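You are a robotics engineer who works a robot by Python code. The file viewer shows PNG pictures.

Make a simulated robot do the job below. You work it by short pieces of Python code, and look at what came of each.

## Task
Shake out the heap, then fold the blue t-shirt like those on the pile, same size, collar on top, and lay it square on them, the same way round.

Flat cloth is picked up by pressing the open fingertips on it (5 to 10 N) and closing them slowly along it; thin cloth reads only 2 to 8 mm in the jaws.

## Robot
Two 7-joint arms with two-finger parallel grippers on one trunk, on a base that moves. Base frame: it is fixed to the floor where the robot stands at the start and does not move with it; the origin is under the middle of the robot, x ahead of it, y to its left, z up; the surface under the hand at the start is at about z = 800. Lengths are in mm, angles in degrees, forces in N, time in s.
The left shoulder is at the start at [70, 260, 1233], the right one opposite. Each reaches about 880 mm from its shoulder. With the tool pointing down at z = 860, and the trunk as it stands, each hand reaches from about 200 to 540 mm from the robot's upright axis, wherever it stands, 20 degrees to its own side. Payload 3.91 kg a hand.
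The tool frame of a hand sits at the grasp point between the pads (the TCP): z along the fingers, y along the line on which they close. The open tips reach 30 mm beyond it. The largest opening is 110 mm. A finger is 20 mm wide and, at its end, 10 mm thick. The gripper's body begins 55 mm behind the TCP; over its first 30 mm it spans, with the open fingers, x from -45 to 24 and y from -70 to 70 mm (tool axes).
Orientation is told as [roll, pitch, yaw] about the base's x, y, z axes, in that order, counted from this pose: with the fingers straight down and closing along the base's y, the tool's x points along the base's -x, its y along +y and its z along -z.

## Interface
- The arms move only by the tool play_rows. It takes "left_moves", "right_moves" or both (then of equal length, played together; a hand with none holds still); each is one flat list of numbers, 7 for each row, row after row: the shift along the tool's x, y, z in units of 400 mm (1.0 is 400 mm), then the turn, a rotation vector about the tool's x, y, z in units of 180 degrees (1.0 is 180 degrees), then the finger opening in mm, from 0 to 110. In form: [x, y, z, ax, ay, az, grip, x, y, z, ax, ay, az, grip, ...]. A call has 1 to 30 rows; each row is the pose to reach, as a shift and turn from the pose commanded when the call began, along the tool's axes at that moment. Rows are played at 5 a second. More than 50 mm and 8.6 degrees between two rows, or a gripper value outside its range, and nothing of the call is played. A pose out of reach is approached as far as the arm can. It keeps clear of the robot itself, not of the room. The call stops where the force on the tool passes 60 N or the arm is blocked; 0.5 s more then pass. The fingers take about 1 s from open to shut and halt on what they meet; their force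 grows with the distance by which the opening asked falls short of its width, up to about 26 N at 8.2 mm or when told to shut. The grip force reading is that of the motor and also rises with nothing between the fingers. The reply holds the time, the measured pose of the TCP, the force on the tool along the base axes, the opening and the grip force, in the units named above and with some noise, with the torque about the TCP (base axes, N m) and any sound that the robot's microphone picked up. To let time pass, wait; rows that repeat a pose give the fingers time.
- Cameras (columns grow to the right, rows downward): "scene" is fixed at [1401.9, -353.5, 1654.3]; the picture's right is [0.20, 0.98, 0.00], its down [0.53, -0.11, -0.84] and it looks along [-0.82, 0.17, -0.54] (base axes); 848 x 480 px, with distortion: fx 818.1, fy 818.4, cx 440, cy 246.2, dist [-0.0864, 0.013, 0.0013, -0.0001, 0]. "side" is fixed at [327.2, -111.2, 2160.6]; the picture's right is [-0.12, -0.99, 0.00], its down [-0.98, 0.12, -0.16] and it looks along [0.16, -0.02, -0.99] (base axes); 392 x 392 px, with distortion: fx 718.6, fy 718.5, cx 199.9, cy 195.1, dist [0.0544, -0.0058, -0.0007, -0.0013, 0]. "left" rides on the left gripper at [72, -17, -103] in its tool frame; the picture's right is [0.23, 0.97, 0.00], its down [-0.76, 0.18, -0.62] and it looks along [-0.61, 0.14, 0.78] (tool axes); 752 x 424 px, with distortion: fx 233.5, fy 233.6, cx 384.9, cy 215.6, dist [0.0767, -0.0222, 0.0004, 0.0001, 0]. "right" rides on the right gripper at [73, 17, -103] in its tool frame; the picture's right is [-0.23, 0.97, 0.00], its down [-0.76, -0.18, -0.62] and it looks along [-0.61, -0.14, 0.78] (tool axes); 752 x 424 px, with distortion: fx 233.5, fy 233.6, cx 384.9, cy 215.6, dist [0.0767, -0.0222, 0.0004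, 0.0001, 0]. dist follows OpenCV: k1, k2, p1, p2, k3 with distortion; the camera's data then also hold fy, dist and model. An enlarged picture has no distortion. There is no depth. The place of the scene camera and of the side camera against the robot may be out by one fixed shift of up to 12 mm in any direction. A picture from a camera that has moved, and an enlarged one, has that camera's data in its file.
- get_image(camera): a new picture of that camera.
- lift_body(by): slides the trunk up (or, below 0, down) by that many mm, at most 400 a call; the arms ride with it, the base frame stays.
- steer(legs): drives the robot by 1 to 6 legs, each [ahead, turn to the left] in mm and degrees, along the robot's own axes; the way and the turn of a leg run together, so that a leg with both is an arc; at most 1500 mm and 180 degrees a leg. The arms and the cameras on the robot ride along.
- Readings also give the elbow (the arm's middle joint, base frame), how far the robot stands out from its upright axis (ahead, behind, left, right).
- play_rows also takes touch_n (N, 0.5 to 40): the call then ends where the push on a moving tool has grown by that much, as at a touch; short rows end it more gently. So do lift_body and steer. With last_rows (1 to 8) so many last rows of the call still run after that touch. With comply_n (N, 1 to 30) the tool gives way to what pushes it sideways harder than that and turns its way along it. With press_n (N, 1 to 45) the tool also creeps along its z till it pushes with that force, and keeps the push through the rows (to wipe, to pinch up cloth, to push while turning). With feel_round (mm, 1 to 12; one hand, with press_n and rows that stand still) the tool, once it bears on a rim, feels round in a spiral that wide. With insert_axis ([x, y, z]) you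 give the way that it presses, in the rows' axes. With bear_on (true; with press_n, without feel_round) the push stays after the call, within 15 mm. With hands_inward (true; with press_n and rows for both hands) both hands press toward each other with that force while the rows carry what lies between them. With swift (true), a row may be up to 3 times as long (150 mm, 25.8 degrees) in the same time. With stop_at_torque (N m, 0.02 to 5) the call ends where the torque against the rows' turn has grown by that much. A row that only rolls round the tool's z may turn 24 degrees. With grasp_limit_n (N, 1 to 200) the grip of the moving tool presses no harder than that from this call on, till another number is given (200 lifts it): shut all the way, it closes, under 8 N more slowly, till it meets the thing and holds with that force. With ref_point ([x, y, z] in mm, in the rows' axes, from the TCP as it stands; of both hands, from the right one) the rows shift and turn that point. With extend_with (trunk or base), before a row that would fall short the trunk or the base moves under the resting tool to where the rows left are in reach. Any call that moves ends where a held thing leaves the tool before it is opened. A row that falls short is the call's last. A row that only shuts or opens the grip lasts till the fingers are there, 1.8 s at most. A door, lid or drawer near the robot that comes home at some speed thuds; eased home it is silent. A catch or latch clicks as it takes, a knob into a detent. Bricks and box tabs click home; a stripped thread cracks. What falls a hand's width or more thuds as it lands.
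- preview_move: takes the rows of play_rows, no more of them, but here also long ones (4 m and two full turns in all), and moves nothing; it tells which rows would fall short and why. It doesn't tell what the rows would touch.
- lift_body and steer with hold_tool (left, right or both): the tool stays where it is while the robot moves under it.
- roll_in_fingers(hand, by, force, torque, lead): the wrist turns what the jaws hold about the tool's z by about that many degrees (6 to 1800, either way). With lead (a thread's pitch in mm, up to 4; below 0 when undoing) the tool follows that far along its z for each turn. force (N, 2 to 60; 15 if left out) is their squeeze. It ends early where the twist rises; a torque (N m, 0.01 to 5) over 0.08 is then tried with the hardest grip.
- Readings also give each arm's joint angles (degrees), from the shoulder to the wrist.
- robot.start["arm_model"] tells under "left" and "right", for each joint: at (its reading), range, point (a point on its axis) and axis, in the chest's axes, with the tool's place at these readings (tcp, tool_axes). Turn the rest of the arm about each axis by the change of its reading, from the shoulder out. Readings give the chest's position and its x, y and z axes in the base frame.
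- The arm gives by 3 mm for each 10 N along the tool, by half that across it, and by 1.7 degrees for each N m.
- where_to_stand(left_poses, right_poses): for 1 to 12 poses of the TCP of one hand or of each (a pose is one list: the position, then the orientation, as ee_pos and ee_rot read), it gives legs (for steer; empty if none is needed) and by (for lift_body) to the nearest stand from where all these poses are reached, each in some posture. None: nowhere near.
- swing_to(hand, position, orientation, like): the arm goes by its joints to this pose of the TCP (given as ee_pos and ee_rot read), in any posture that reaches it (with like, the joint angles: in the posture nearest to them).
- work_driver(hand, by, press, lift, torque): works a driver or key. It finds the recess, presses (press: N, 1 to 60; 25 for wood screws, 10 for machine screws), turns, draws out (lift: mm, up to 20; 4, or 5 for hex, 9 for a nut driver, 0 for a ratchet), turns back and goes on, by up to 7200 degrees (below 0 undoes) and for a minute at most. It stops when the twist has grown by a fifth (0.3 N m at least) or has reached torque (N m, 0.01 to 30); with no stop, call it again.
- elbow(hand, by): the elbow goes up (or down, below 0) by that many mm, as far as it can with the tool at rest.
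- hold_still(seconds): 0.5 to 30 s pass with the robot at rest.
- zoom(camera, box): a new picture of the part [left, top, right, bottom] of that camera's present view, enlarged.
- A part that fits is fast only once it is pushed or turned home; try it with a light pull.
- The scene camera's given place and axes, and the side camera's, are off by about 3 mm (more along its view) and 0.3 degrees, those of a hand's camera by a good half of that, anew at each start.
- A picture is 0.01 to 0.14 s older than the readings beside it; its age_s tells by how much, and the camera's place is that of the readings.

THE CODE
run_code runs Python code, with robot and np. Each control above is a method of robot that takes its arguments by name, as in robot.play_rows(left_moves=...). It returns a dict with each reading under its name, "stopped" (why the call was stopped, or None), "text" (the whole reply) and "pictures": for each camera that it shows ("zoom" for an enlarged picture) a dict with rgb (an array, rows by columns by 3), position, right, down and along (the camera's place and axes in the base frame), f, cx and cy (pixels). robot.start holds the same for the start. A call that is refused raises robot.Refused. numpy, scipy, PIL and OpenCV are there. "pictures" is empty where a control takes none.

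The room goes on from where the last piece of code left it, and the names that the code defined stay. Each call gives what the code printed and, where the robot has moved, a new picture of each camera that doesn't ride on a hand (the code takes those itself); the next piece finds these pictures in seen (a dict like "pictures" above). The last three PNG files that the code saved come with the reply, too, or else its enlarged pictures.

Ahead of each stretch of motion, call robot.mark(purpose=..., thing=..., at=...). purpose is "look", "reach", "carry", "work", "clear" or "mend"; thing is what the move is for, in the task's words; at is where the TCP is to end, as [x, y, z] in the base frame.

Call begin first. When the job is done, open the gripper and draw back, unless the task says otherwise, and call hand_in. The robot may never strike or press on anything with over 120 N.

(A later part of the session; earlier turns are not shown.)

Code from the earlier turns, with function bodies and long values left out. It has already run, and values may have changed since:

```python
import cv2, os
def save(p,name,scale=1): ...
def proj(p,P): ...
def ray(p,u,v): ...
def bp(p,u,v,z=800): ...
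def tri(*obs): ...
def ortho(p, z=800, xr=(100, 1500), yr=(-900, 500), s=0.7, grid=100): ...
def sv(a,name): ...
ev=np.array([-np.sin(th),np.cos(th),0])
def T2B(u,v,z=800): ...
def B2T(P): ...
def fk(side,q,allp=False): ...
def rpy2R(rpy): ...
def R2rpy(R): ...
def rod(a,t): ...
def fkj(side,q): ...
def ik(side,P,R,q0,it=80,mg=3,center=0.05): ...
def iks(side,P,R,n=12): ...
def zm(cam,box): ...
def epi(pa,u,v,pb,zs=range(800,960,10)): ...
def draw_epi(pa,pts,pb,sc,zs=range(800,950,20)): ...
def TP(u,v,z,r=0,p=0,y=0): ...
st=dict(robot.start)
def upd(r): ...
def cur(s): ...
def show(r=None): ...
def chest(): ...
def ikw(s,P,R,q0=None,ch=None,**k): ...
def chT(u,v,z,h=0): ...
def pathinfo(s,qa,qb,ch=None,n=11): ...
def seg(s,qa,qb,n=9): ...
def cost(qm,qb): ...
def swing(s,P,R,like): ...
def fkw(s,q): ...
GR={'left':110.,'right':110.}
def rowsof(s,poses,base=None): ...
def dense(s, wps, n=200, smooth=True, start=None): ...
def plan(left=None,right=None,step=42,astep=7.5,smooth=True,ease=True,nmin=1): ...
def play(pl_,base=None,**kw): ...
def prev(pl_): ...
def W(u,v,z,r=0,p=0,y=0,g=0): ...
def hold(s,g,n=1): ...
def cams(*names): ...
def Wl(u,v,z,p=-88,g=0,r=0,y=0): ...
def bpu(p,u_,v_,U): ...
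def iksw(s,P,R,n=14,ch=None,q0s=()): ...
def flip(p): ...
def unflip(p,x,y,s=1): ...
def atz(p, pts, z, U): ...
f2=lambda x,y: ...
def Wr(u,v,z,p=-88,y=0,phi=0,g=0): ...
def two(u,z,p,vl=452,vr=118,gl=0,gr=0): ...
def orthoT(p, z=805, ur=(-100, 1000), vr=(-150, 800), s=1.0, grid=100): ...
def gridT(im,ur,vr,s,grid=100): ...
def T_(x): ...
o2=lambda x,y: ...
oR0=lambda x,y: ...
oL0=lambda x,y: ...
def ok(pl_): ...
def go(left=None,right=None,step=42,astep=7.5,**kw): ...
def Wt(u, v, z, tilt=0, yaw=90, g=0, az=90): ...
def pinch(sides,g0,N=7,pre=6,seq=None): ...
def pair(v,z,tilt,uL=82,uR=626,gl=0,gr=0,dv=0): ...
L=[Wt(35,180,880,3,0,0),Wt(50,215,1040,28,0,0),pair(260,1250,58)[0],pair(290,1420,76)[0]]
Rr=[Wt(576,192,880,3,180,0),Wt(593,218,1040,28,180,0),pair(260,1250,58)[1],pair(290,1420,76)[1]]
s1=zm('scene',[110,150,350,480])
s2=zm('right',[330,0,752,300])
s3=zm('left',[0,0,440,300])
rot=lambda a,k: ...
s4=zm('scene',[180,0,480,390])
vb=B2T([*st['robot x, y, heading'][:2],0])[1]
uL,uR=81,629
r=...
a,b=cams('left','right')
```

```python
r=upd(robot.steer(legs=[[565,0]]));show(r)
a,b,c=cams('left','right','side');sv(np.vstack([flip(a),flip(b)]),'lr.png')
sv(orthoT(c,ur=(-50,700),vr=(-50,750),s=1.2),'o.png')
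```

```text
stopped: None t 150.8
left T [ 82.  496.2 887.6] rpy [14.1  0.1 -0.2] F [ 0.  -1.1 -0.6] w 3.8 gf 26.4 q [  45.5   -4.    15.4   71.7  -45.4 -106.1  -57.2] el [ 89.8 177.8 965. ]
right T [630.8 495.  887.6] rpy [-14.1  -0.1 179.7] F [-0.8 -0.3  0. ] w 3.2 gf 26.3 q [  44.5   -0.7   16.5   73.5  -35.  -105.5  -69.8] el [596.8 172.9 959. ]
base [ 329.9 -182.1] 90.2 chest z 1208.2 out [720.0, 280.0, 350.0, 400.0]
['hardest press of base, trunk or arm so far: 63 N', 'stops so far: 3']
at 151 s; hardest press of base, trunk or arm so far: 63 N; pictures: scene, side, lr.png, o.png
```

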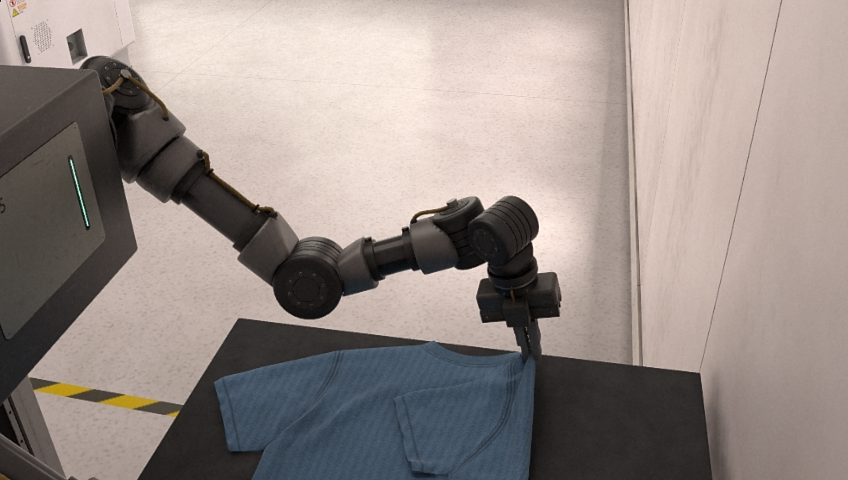

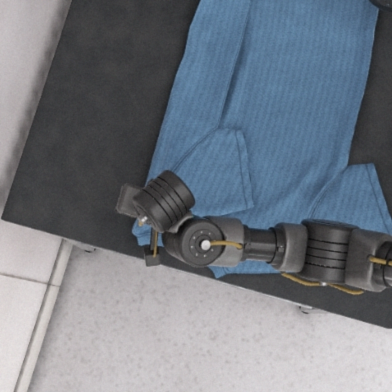

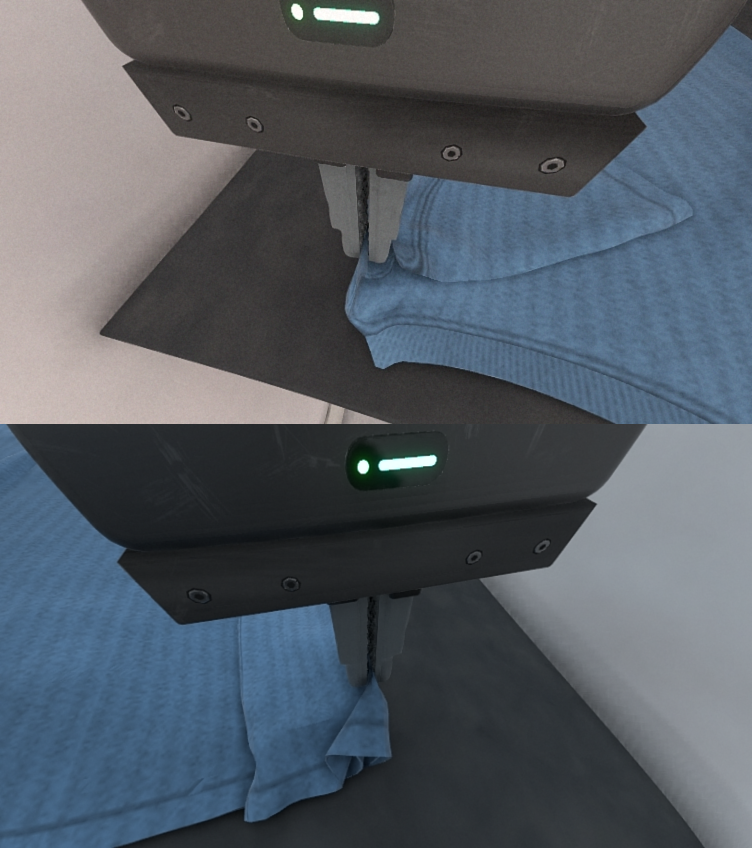

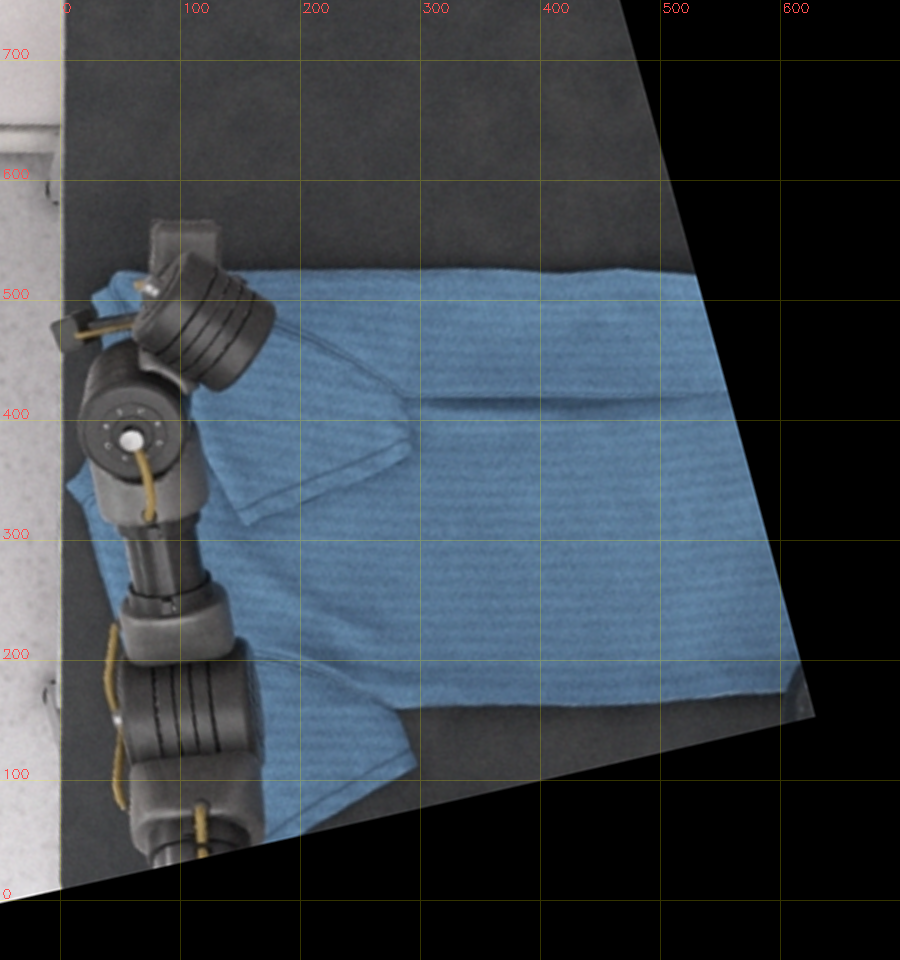

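```python
a=pair(512,865,8,82,630);b=pair(524,840,1,82,630)
r=go([a[0],b[0]],[a[1],b[1]],step=18)
robot.mark(purpose='clear',thing='blue t-shirt',at=list(T2B(630,500,950)))
b=pair(524,840,1,82,630,26,26)
r=play({'left':[b[0]],'right':[b[1]]})
c=pair(536,856,5,82,630,30,30);d=pair(520,945,18,82,630,40,40)
r=go([c[0],d[0]],[c[1],d[1]],step=30)
a,b,c=cams('left','right','side');sv(np.vstack([flip(a),flip(b)]),'lr.png')
sv(np.hstack([orthoT(a,z=805,ur=(-20,330),vr=(0,620),s=1.6,grid=50),orthoT(b,z=805,ur=(400,750),vr=(0,620),s=1.6,grid=50)]),'o2.png')
sv(orthoT(c,ur=(-50,700),vr=(-50,750),s=1.2),'o.png')
```

```text
5 rows: every row is in reach
stopped: None t 152.9
left T [ 81.8 524.7 839.6] rpy [ 1.1 -0.1 -0.2] F [ 0.2 -0.2  1.1] w 3.8 gf 25.9 q [ 57.2   1.7   5.1  38.3 -35.8 -95.4 -58.7] el [  57.8  222.  1030. ]
right T [630.  525.1 839.7] rpy [  -1.1    0.1 -179.8] F [-0.2 -0.2  1.4] w 3.2 gf 26.1 q [ 56.3   4.6   6.6  40.1 -28.1 -96.1 -69.8] el [ 626.3  217.2 1025. ]
base [ 329.9 -182.3] 90.2 chest z 1208.1 out [760.0, 280.0, 350.0, 400.0]
["left joints allow a turn about the tool's z of: [130.0, -310.0]", "right joints allow a turn about the tool's z of: [310.0, -130.0]", 'hardest press of base, trunk or arm so far: 63 N', 'stops so far: 3']
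5 rows: every row is in reach
stopped: None t 155.3
left T [ 82.2 520.5 944.8] rpy [17.7  0.  -0.1] F [ 0.3 -0.9 -0.5] w 38.7 gf 0.0 q [  51.3   -4.7   16.7   71.4  -45.9 -108.2  -57.3] el [ 93.4 200.8 995. ]
right T [629.7 520.2 944.4] rpy [ -17.9    0.1 -179.9] F [-0.3 -0.1  0.5] w 40.3 gf 0.1 q [  50.3   -1.    17.3   73.   -36.2 -107.1  -69.4] el [594.6 196.8 989. ]
base [ 329.8 -182.2] 90.2 chest z 1208.1 out [740.0, 280.0, 350.0, 400.0]
["left joints allow a turn about the tool's z of: [140.0, -30.0]", "right joints allow a turn about the tool's z of: [40.0, -140.0]", 'hardest press of base, trunk or arm so far: 63 N', 'stops so far: 3']
at 155 s; hardest press of base, trunk or arm so far: 63 N; pictures: scene, side, lr.png, o2.png, o.png
```

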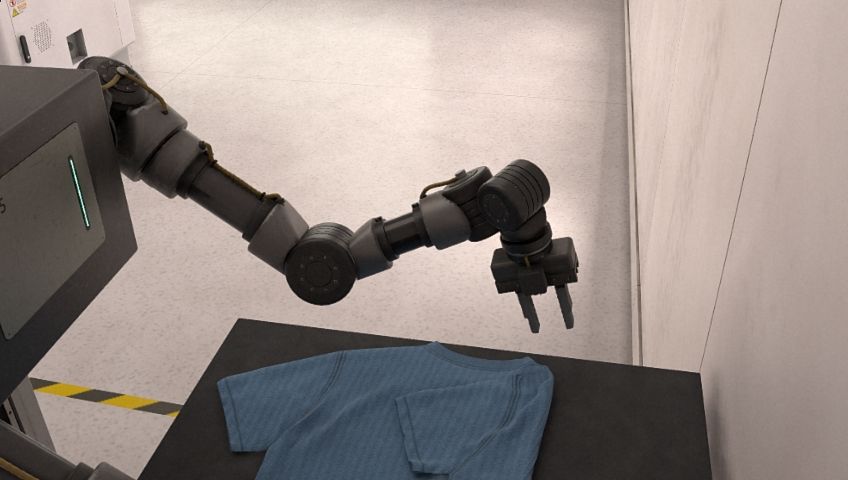

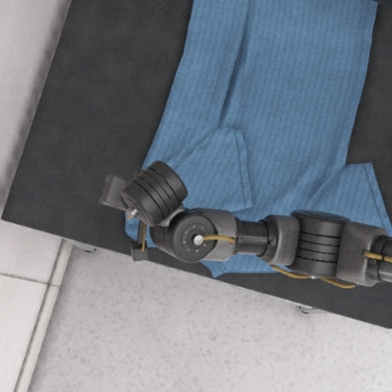

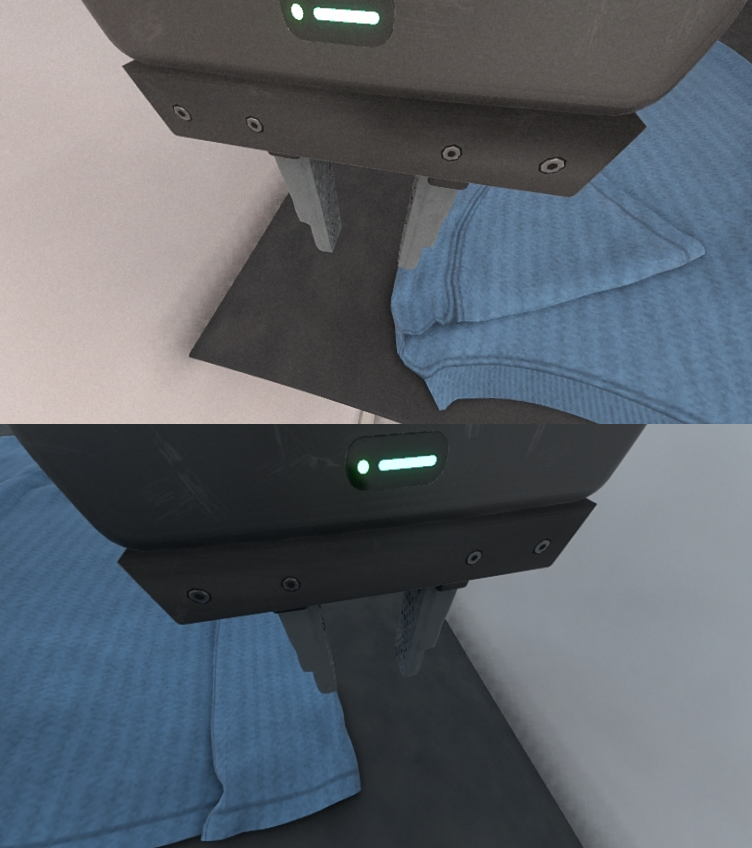

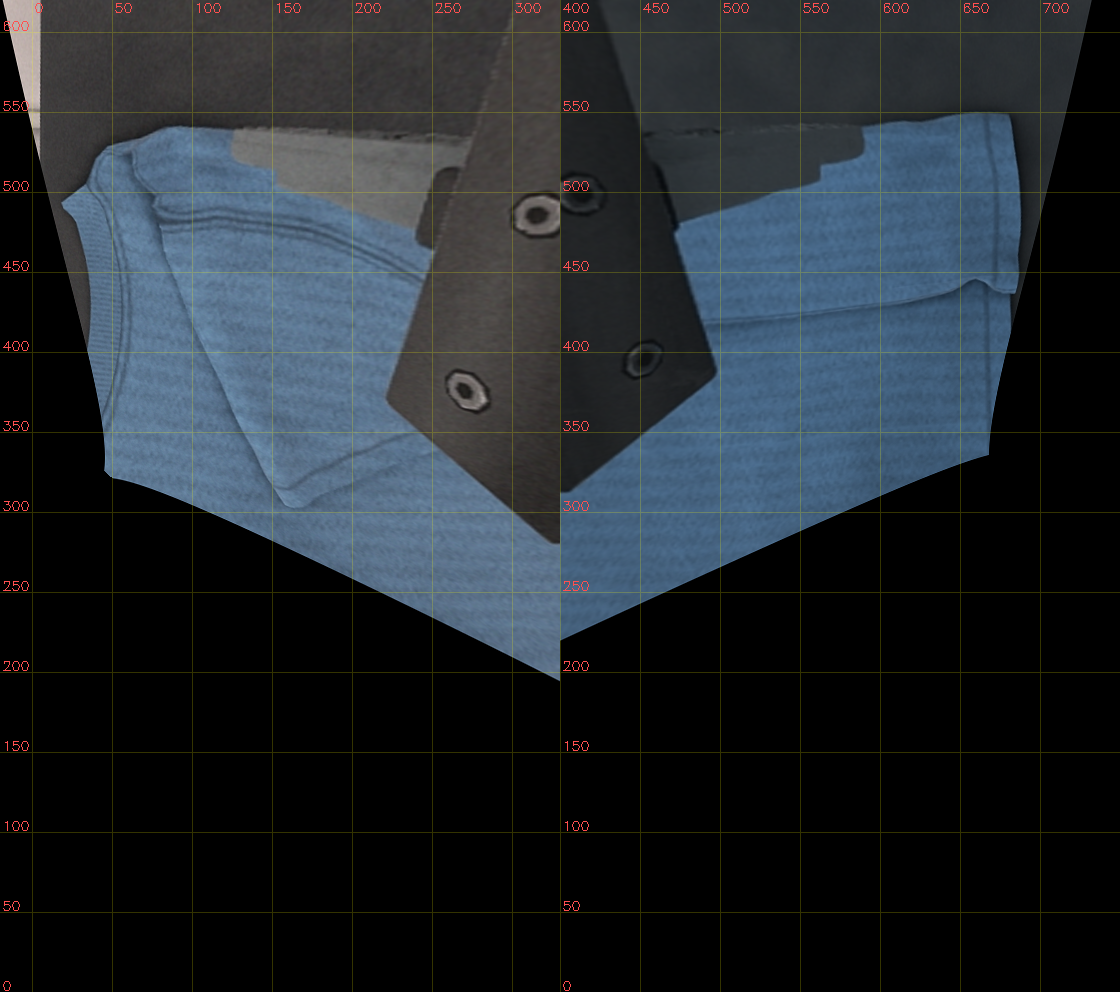

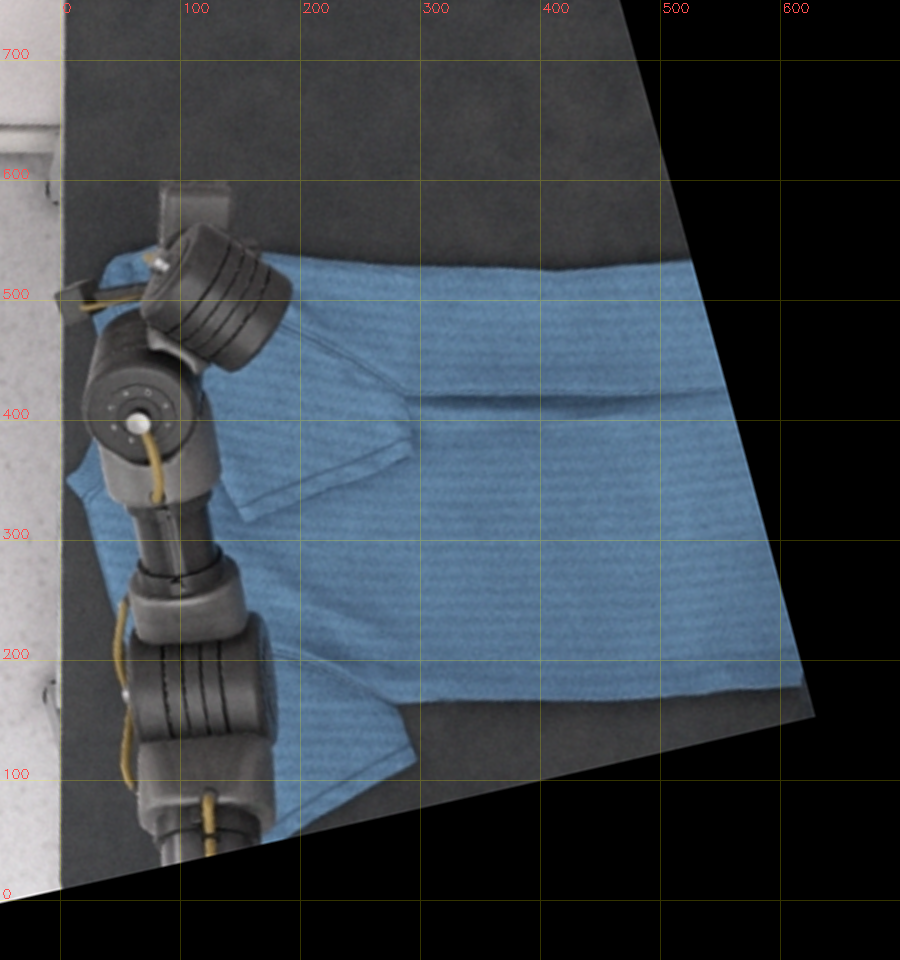

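```python
def feas(s,poses,ch,q0=None,mg=4):
    q=np.array(st[s+'_joint angles'] if q0 is None else q0,float);out=[]
    for P,R,*_ in poses:
        q,e,pts=ikw(s,P,R,q0=q,ch=ch,mg=mg,it=50,center=0.1);out.append((round(e),q.copy(),B2T(pts[3])))
    return out
Lp=[Wt(205,90,900,8,0),Wt(205,90,832,0,0),Wt(205,264,975,12,0),Wt(205,417,850,0,0)]
Rp=[Wt(665,200,900,8,180),Wt(665,200,832,0,180),Wt(665,266,885,0,180),Wt(665,322,845,-15,180)]
for vb,cz in[(-250,1300),(-270,1300),(-290,1270),(-290,1300),(-310,1250),(-250,1340)]:
    ch=chT(330,vb,cz,90.2)
    print(vb,cz)
    for s,pp in(('left',Lp),('right',Rp)):
        for e,q,el in feas(s,pp,ch):print('   ',s,e,q,el)
fl=lambda w:[float(x) for x in np.r_[w[0],R2rpy(w[1])]]
print(robot.where_to_stand(left_poses=[fl(w) for w in Lp],right_poses=[fl(w) for w in Rp])['text'])
s1=zm('scene',[200,320,560,480]);sv(orthoT(s1,z=803,ur=(-20,380),vr=(0,600),s=1.6,grid=50),'o.png')
```

```text
-250 1300
    left 27 [  -3.7    7.5  -32.   131.4    0.1 -111.   -57.5] [  36.5 -179.2  921.9]
    left 33 [  -9.    -4.2  -16.6  118.9   -9.4 -111.   -58.9] [ 105.8 -210.6  923.3]
    left 159 [   2.9   -4.2  -16.6  113.8   -9.4 -111.   -65.5] [ 105.5 -132.4  925.3]
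    left 0 [ 48.5  -8.4  -7.6  40.1 -14.2 -89.1 -64.7] [ 127.4  119.6 1075.6]
    right 160 [   2.3   17.3  -14.8  119.4    5.9 -111.  -120.1] [ 694.9 -134.1  938.1]
    right 34 [   6.4    5.8    3.4  104.4    6.1 -111.  -108. ] [ 629.8 -106.3  929.6]
    right 106 [   7.5    5.8    3.4  101.1    6.1 -111.  -108. ] [629.7 -99.4 931.1]
    right 35 [  33.9    7.4   -1.6   63.9    6.1 -111.  -108. ] [ 637.1   56.  1005.9]
-270 1300
    left 36 [  -7.    -0.1  -22.5  128.9   -7.6 -111.   -59.7] [  82.1 -218.5  921.1]
    left 34 [  -6.3   -5.2  -15.1  116.   -10.2 -111.   -59.4] [ 111.5 -212.5  923. ]
    left 136 [   8.7   -5.2  -15.1  108.8  -10.2 -111.   -64.7] [ 111.1 -114.5  932.8]
    left 0 [ 56.3  -8.8  -8.2  24.5 -12.5 -81.  -66. ] [ 130.6  126.6 1118.4]
    right 157 [   5.7   16.3  -14.8  115.9    6.  -111.  -120.5] [ 688.2 -132.8  939.5]
    right 3 [  11.2    2.1   10.7  100.1   -0.  -111.  -100.7] [609.2 -95.6 935.3]
    right 103 [  17.3   16.8   -2.6   94.9    7.4 -111.  -110.1] [697.3 -61.7 962.9]
    right 0 [  39.3    5.3    7.8   56.2   -9.2 -110.8  -90.1] [ 627.8   63.  1028.2]
-290 1270
    left 55 [  -6.    -2.7  -20.5  130.    -6.5 -111.   -62.6] [  98.  -231.9  891.7]
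    left 161 [ -17.3   -9.   -14.7  118.9   -6.5 -111.   -51.6] [ 136.5 -303.   905.5]
    left 234 [   0.2   -9.   -14.7  112.9   -6.5 -111.   -59.1] [ 136.1 -189.3  897.7]
    left 1 [ 65.7 -11.1  -5.    9.8   0.1 -75.8 -78.1] [ 143.9  129.7 1145.5]
    right 250 [   3.3   31.7  -19.   116.8    5.9 -111.  -131.6] [ 779.9 -170.4  945.1]
    right 177 [  10.2   13.5  -16.4  103.3    5.9 -111.  -127.2] [ 669.3 -123.9  911.3]
    right 176 [  18.9   13.5  -16.4   97.7    5.9 -111.  -127.2] [669.1 -71.2 929.6]
    right 5 [  44.2    5.9    4.1   51.9   -1.4 -111.   -95.8] [ 630.    65.1 1021.8]
-290 1300
    left 81 [  -9.2   -6.9  -18.8  125.8   -6.8 -111.   -57.4] [ 125.2 -251.8  925.8]
    left 61 [  -5.2   -8.1  -15.4  113.    -6.8 -111.   -57.9] [ 131.  -224.7  925.5]
    left 175 [   7.6   -8.1  -15.4  106.4   -6.8 -111.   -57.9] [ 130.7 -142.1  933.9]
    left 141 [ 50.   -9.6  -8.5  21.    0.3 -86.7 -78.3] [ 136.    83.9 1084. ]
    right 141 [   9.5   15.   -13.4  112.     6.1 -111.  -118.7] [ 680.2 -128.8  942.6]
    right 0 [  14.2    3.5    8.2   96.1    3.7 -110.7 -102.1] [616.8 -96.7 941.8]
    right 50 [  24.4   -0.8   20.4   90.1  -11.7 -111.   -85.5] [594.7 -36.3 967.5]
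    right 0 [  43.8    5.8    7.    47.6  -10.3 -106.8  -88.6] [ 631.1   63.5 1050.2]
-310 1250
    left 60 [  -3.    -3.4  -17.4  129.3   -9.4 -111.   -65.1] [ 101.3 -231.5  871.9]
    left 104 [  -8.1   -3.4  -17.4  117.9   -9.4 -111.   -54. ] [ 101.4 -264.8  872.5]
    left 204 [   9.3   -3.4  -17.4  107.8   -9.4 -111.   -64.2] [ 101.  -150.7  882.7]
    left 73 [ 58.4 -10.3  -7.3  21.    0.6 -86.5 -78.9] [ 139.7   91.6 1081.3]
    right 242 [   5.3   33.6  -18.6  116.4    6.  -111.  -125.4] [ 790.9 -179.6  933.6]
    right 180 [  11.9   19.5  -18.6  102.4    6.  -111.  -125.4] [ 706.3 -136.   903.8]
    right 177 [  22.4   19.5  -18.6   94.6    6.  -111.  -125.4] [706.1 -74.3 928.5]
    right 0 [  51.9    6.3  -11.4   40.2   38.8 -111.  -128. ] [ 624.3   76.2 1041.7]
-250 1340
    left 6 [  -3.     7.1  -32.7  125.4    0.  -111.   -56.8] [  39.  -174.8  961.7]
    left 0 [  -2.4    5.6  -33.   112.    11.5 -107.3  -67.9] [  49.2 -171.1  961.1]
    left 141 [   5.7  -11.3  -16.4  109.3   -4.  -111.   -53.9] [ 152.  -114.9  975.5]
    left 0 [ 51.9  -8.3  -9.9  26.1 -13.2 -78.  -64.6] [ 128.4  131.8 1133.3]
    right 0 [   6.4    1.6   10.8  111.9    5.2 -110.7 -105.4] [ 605.7 -107.   967.7]
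    right 0 [   7.3    1.6   11.1   98.     0.6 -105.5 -101.5] [ 606.  -100.9  968.9]
    right 1 [  18.5    3.1    9.3   92.3   -0.1 -111.   -99.6] [614.9 -30.1 991.9]
    right 0 [  35.4    5.2    8.2   55.8  -10.5 -106.6  -89.1] [ 627.9   64.  1051.1]
legs: [[0.0, -26.6], [167.7, 0.0], [0.0, 26.6]]
by: 200.0
at 155 s; hardest press of base, trunk or arm so far: 63 N; pictures: scene, side, o.png
```

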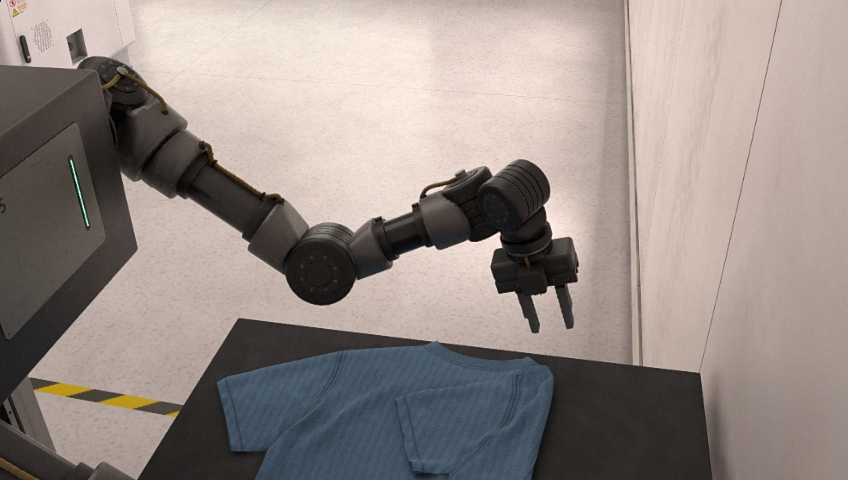

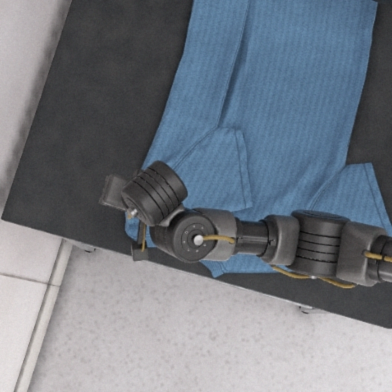

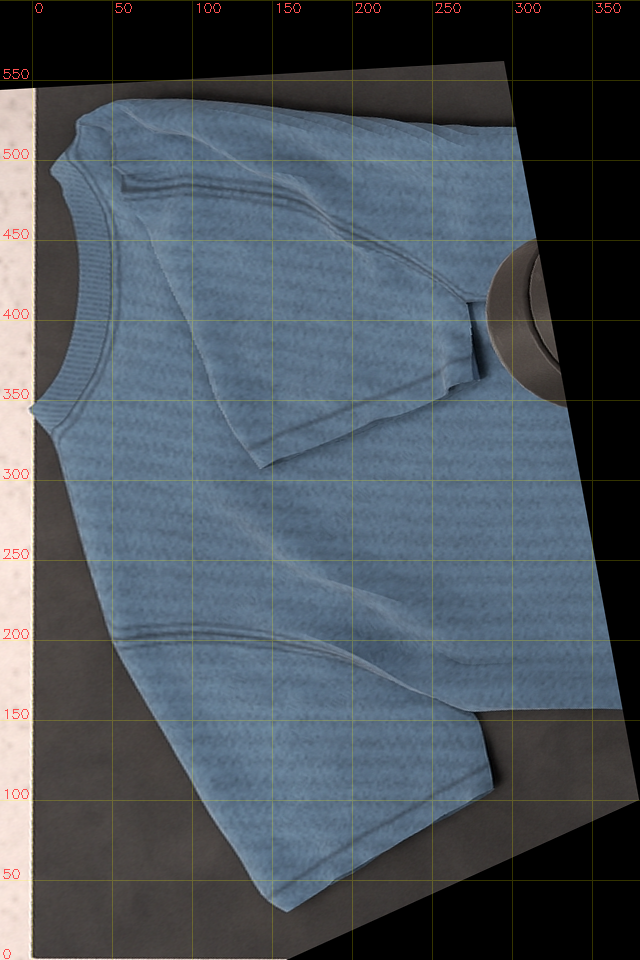

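```python
robot.mark(purpose='reach',thing='blue t-shirt: near cuff and near hem corner',at=list(T2B(665,200,832)))
r=upd(robot.lift_body(by=200));show(r)
va,vb_,vc=cams('left','right','side')
sv(orthoT(vc,ur=(-50,700),vr=(-50,750),s=1.2),'o.png')
L=[Wt(110,400,1020,18,0,36),Wt(205,110,905,3,0,34)]
Rr=[Wt(645,400,1020,18,180,36),Wt(665,205,905,3,180,30)]
r=go(L,Rr)
if r is not None:
    a,b=cams('left','right');sv(np.vstack([flip(a),flip(b)]),'lr.png')
    sv(np.hstack([orthoT(a,z=804,ur=(100,400),vr=(0,600),s=1.8,grid=50),orthoT(b,z=804,ur=(480,780),vr=(0,600),s=1.8,grid=50)]),'o2.png')
```

```text
stopped: None t 158.4
left T [  82.5  521.5 1143.6] rpy [17.7  0.1 -0. ] F [-0.1 -1.  -0.3] w 38.7 gf 0.1 q [  51.2   -4.5   16.2   71.1  -45.3 -107.8  -57.5] el [  92.5  200.4 1195. ]
right T [ 630.1  520.5 1143.6] rpy [ -17.8    0.1 -179.9] F [-0.5 -0.1  0.1] w 40.3 gf 0.0 q [  50.1   -0.9   16.6   73.   -34.7 -106.9  -70.4] el [ 595.   195.9 1189. ]
base [ 329.8 -182.2] 90.2 chest z 1408.6 out [740.0, 280.0, 350.0, 400.0]
['hardest press of base, trunk or arm so far: 63 N', 'stops so far: 3']
14 rows: every row is in reach
stopped: None t 162.4
left T [204.9 109.7 906.1] rpy [3.2 0.1 0.1] F [-0.2 -0.1  0. ] w 35.8 gf 0.0 q [ -13.8    0.   -20.   120.2  -22.6 -105.3  -48.8] el [  81.8 -175.1 1034. ]
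right T [662.7 204.7 905.5] rpy [ -3.    0.  179.9] F [-0.5 -0.2  0.6] w 31.3 gf 0.1 q [   2.1  -10.7   31.1  110.2  -32.5 -106.3  -90.1] el [ 536.6  -72.7 1034. ]
base [ 329.8 -182.2] 90.2 chest z 1407.9 out [440.0, 280.0, 320.0, 430.0]
["left joints allow a turn about the tool's z of: [120.0, -10.0]", "right joints allow a turn about the tool's z of: [60.0, 0.0]", 'hardest press of base, trunk or arm so far: 63 N', 'stops so far: 3']
at 162 s; hardest press of base, trunk or arm so far: 63 N; pictures: scene, side, o.png, lr.png, o2.png
```

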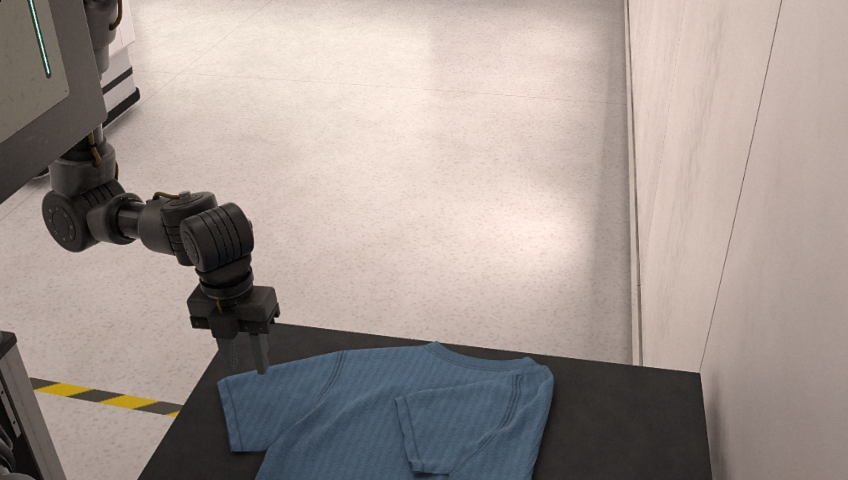

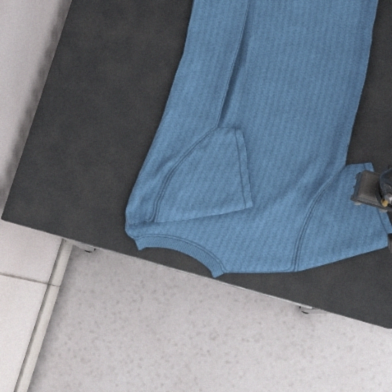

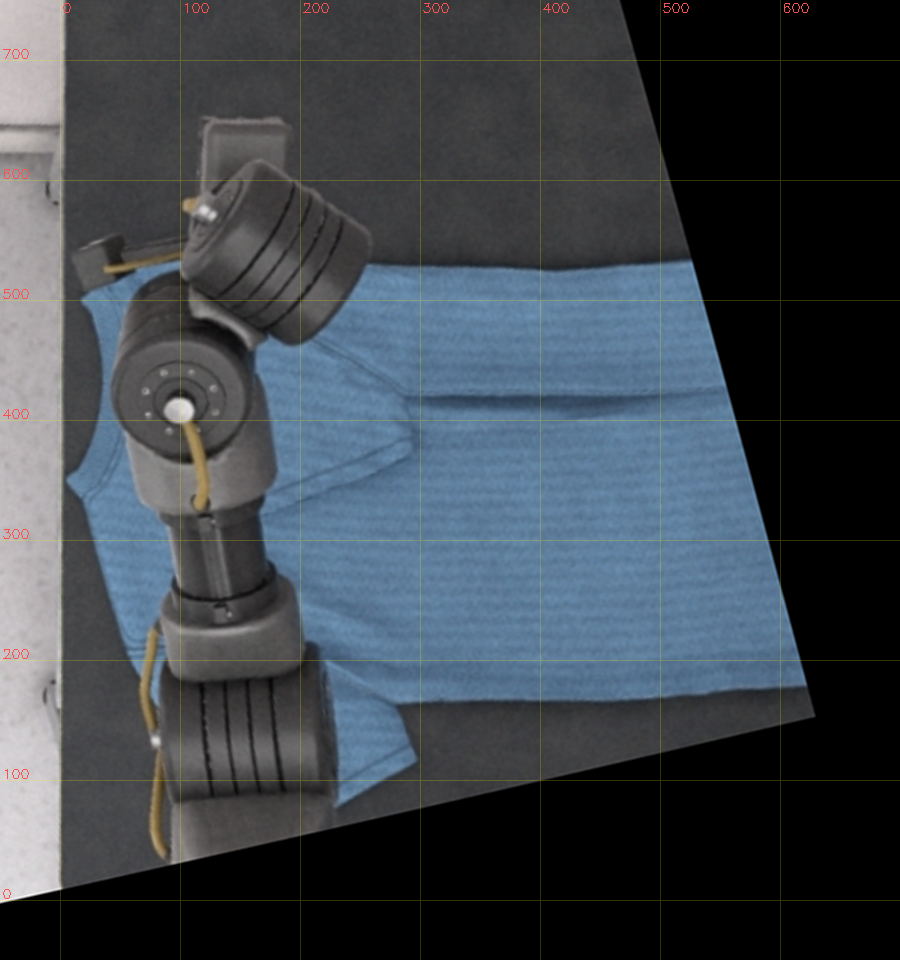

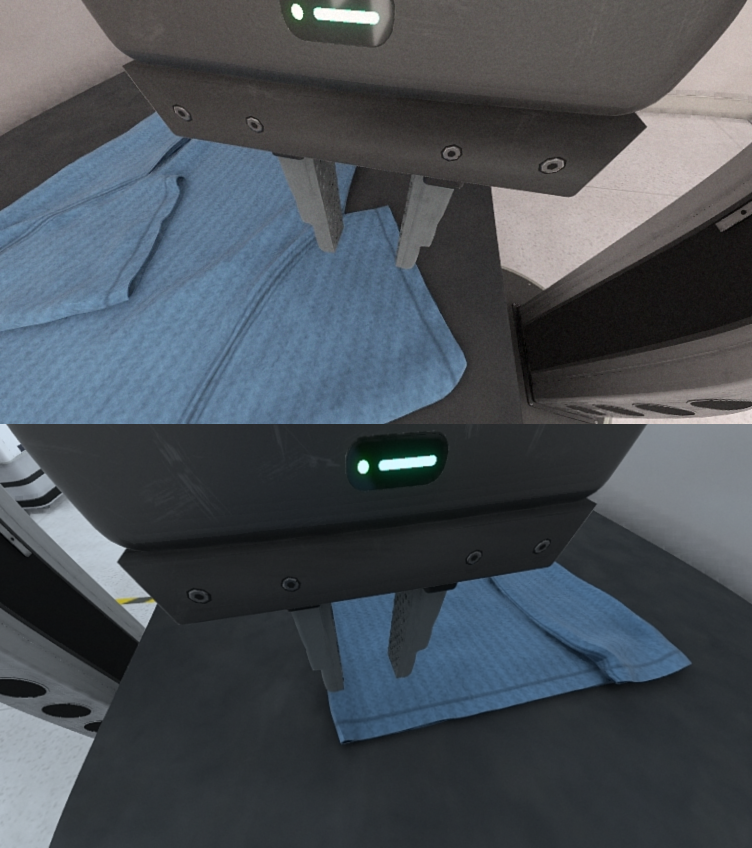

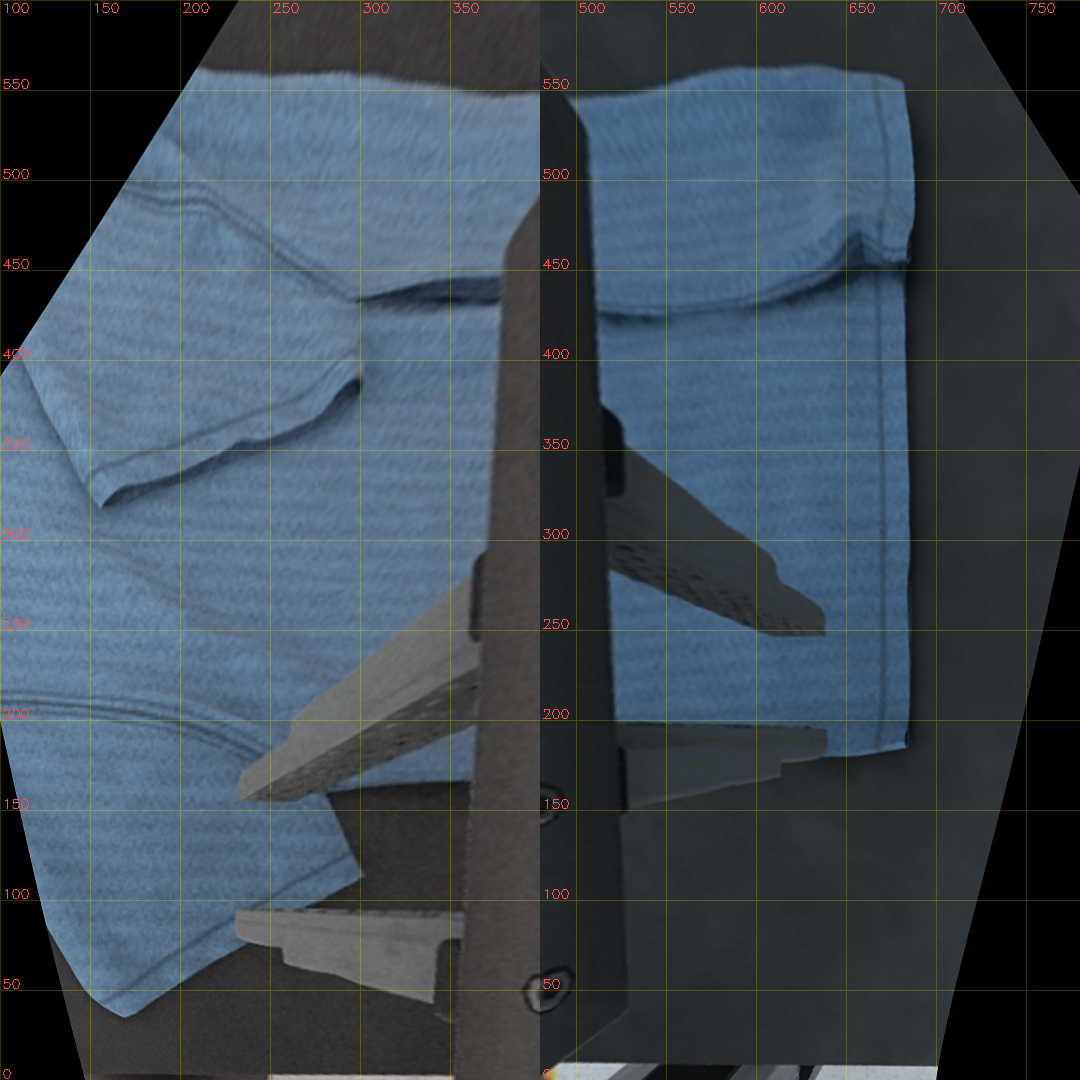

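```python
def pinch2(spec,N=7,pre=5,fr=(0.8,0.6,0.4,0.2,0,0)):
    # spec: side -> (g0, world direction toward the finger that stays still, or None)
    a={}
    for s,(g0,d) in spec.items():
        P,R=cur(s);rows=[]
        for f in [1]*pre+list(fr):
            g=g0*f;sh=np.zeros(3) if d is None else R.T@d*(g0-max(g,5))/2
            rows+=[*(sh/400),0,0,0,g]
        a[s+'_moves']=[float(x) for x in rows]
    r=upd(robot.play_rows(**a,press_n=N))
    for s in spec:GR[s]=0
    show(r);return r
r=go([Wt(222,92,840,0,0,34)],[Wt(660,200,840,0,180,28)],step=35)
if r is not None:
    r=pinch2({'left':(34,ev),'right':(28,ev)},pre=6)
    a=zm('left',[250,40,520,240]);b=zm('right',[250,40,520,240]);sv(np.vstack([flip(a),flip(b)]),'lr.png')
```

```text
4 rows: every row is in reach
stopped: None t 163.8
left T [221.3  91.2 839.7] rpy [-0.2  0.2  0.1] F [0.1 0.  0.3] w 35.8 gf 0.0 q [-12.6   3.7 -25.9 108.1 -23.4 -95.8 -40.5] el [  59.8 -168.9 1033. ]
right T [660.8 200.  839.9] rpy [ -0.1  -0.1 179.9] F [0.1 0.4 1.1] w 28.3 gf 0.1 q [ -0.7  -4.3  24.2  98.  -32.7 -96.5 -81.7] el [ 576.1  -90.1 1029. ]
base [ 329.8 -182.2] 90.2 chest z 1408.0 out [440.0, 280.0, 340.0, 430.0]
["left joints allow a turn about the tool's z of: [140.0, -270.0]", "right joints allow a turn about the tool's z of: [330.0, -120.0]", 'hardest press of base, trunk or arm so far: 63 N', 'stops so far: 3']
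stopped: None t 166.8
left T [221.6 105.  832.2] rpy [0.1 0.1 0.2] F [-0.8 -1.4  6. ] w 3.6 gf 24.4 q [-10.8   3.3 -25.2 105.1 -23.4 -94.4 -41. ] el [  63.1 -155.7 1031. ]
right T [660.1 211.2 832.4] rpy [ -0.4   0.  179.9] F [-0.6 -1.4  5.8] w 0.0 gf 19.1 q [  0.4  -2.6  22.1  94.8 -32.1 -94.5 -79.9] el [ 585.7  -81.9 1030. ]
base [ 329.8 -182.2] 90.2 chest z 1407.9 out [450.0, 280.0, 330.0, 430.0]
["left joints allow a turn about the tool's z of: [160.0, -280.0]", "right joints allow a turn about the tool's z of: [330.0, -130.0]", 'hardest press of base, trunk or arm so far: 63 N', 'stops so far: 3']
at 167 s; hardest press of base, trunk or arm so far: 63 N; pictures: scene, side, lr.png
```

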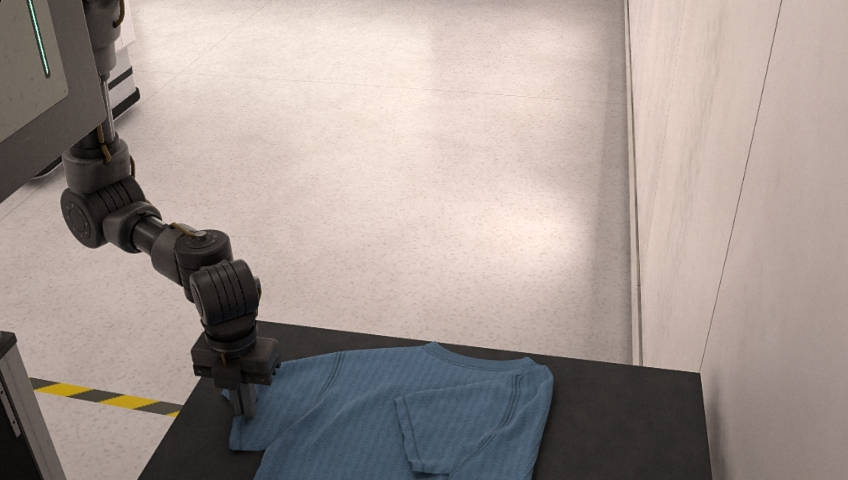

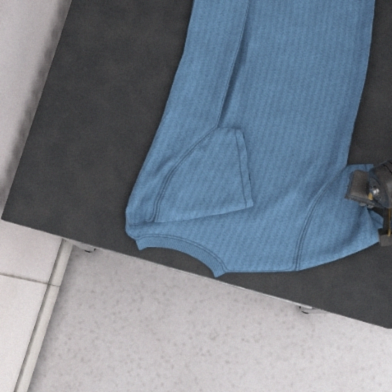

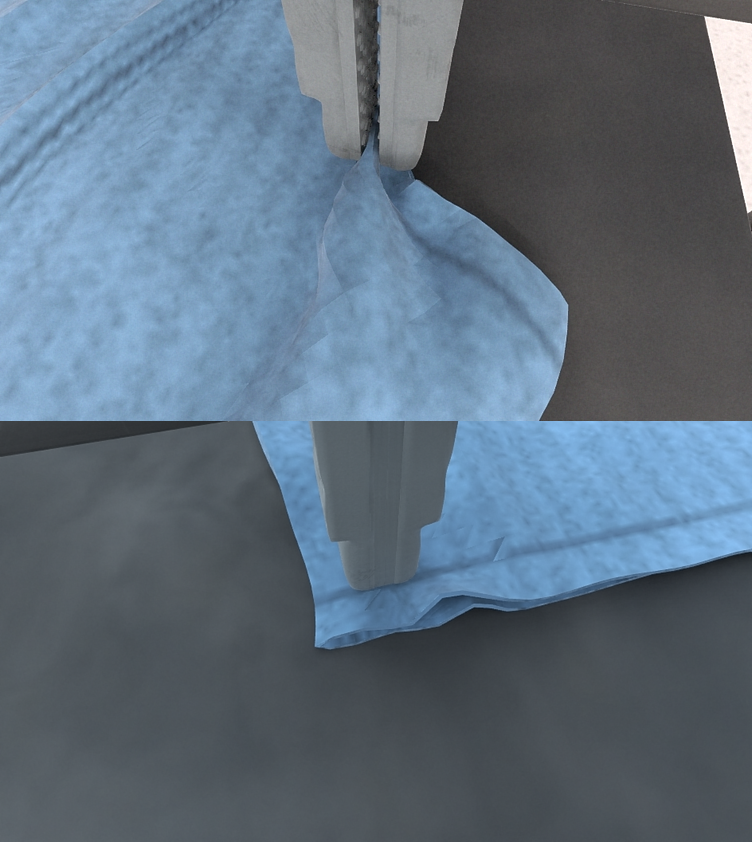

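```python
robot.mark(purpose='mend',thing='blue t-shirt: pinch the near hem corner again',at=list(T2B(657,215,832)))
r=play({'right':[Wt(659,212,843,0,180,0),Wt(657,215,845,0,180,46),Wt(657,215,841,0,180,46)]});show(r)
b=zm('right',[200,20,560,260]);sv(orthoT(b,z=803,ur=(600,720),vr=(150,330),s=4,grid=20),'o.png')
```

```text
stopped: None t 167.8
left T [221.8 105.6 832.2] rpy [0.1 0.1 0.2] F [-0.8 -1.1  6. ] w 3.6 gf 24.7 q [-10.8   3.3 -25.3 105.2 -23.4 -94.4 -40.9] el [  63.1 -155.7 1031. ]
right T [657.2 215.  839.1] rpy [  0.2   0.1 179.9] F [-0.6  0.1  0.3] w 45.8 gf 0.2 q [  1.1  -3.1  22.   95.4 -32.2 -96.4 -79.9] el [ 582.9  -77.7 1030. ]
base [ 329.8 -182.2] 90.2 chest z 1407.9 out [460.0, 280.0, 330.0, 430.0]
["right joints allow a turn about the tool's z of: [330.0, -120.0]", 'hardest press of base, trunk or arm so far: 63 N', 'stops so far: 3']
at 168 s; hardest press of base, trunk or arm so far: 63 N; pictures: scene, side, o.png
```

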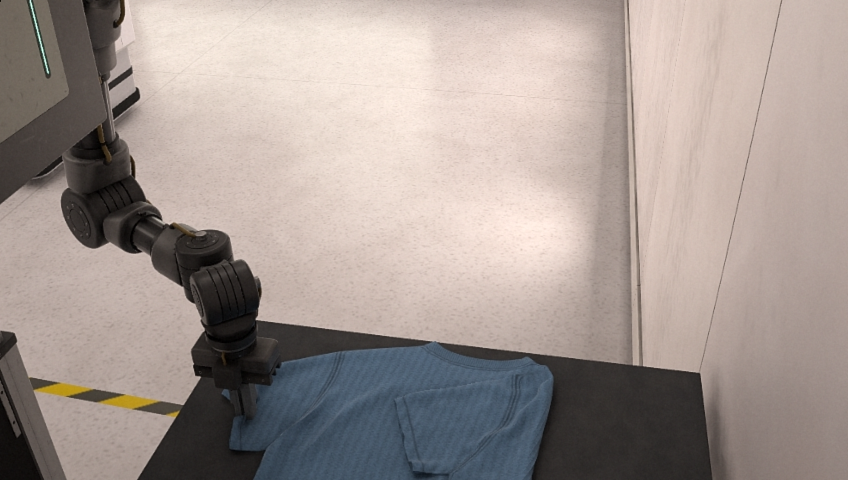

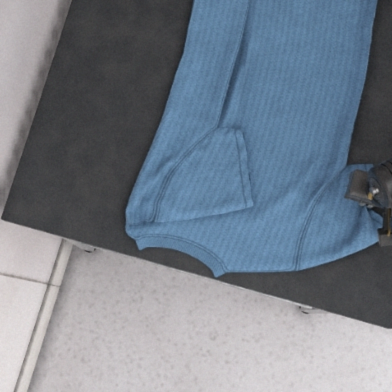

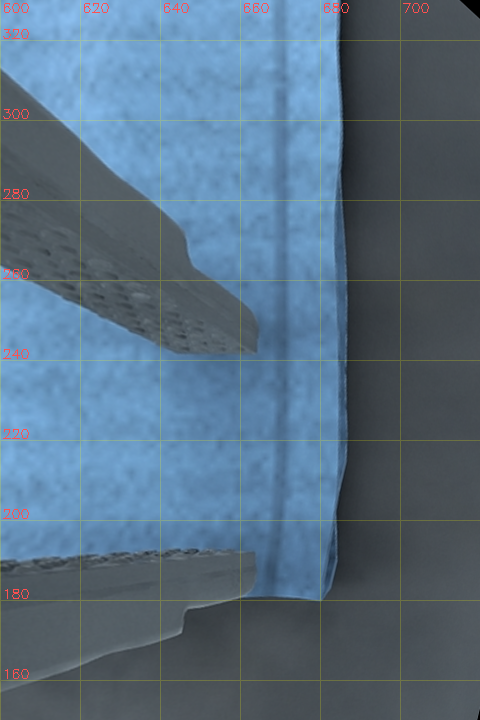

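```python
r=pinch2({'right':(46,ev*0.8)},N=8,pre=6,fr=(0.86,0.72,0.58,0.44,0.3,0.15,0,0))
a=zm('left',[250,40,520,240]);b=zm('right',[250,40,520,240]);sv(np.vstack([flip(a),flip(b)]),'lr.png')
```

```text
stopped: None t 175.5
left T [221.6 105.4 832.3] rpy [0.2 0.  0.2] F [ 0.1 -0.4  5.6] w 3.6 gf 23.6 q [-10.7   3.3 -25.3 105.1 -23.4 -94.3 -40.9] el [  62.2 -156.1 1031. ]
right T [657.3 231.2 832.2] rpy [   0.     0.1 -179.9] F [-0.7 -1.7  7.9] w 8.1 gf 3.3 q [  3.1  -1.2  19.8  91.2 -31.5 -94.4 -78.4] el [ 594.3  -63.3 1032. ]
base [ 329.8 -182.2] 90.2 chest z 1408.0 out [470.0, 280.0, 340.0, 430.0]
["right joints allow a turn about the tool's z of: [330.0, -130.0]", 'hardest press of base, trunk or arm so far: 63 N', 'stops so far: 3']
at 176 s; hardest press of base, trunk or arm so far: 63 N; pictures: scene, side, lr.png
```

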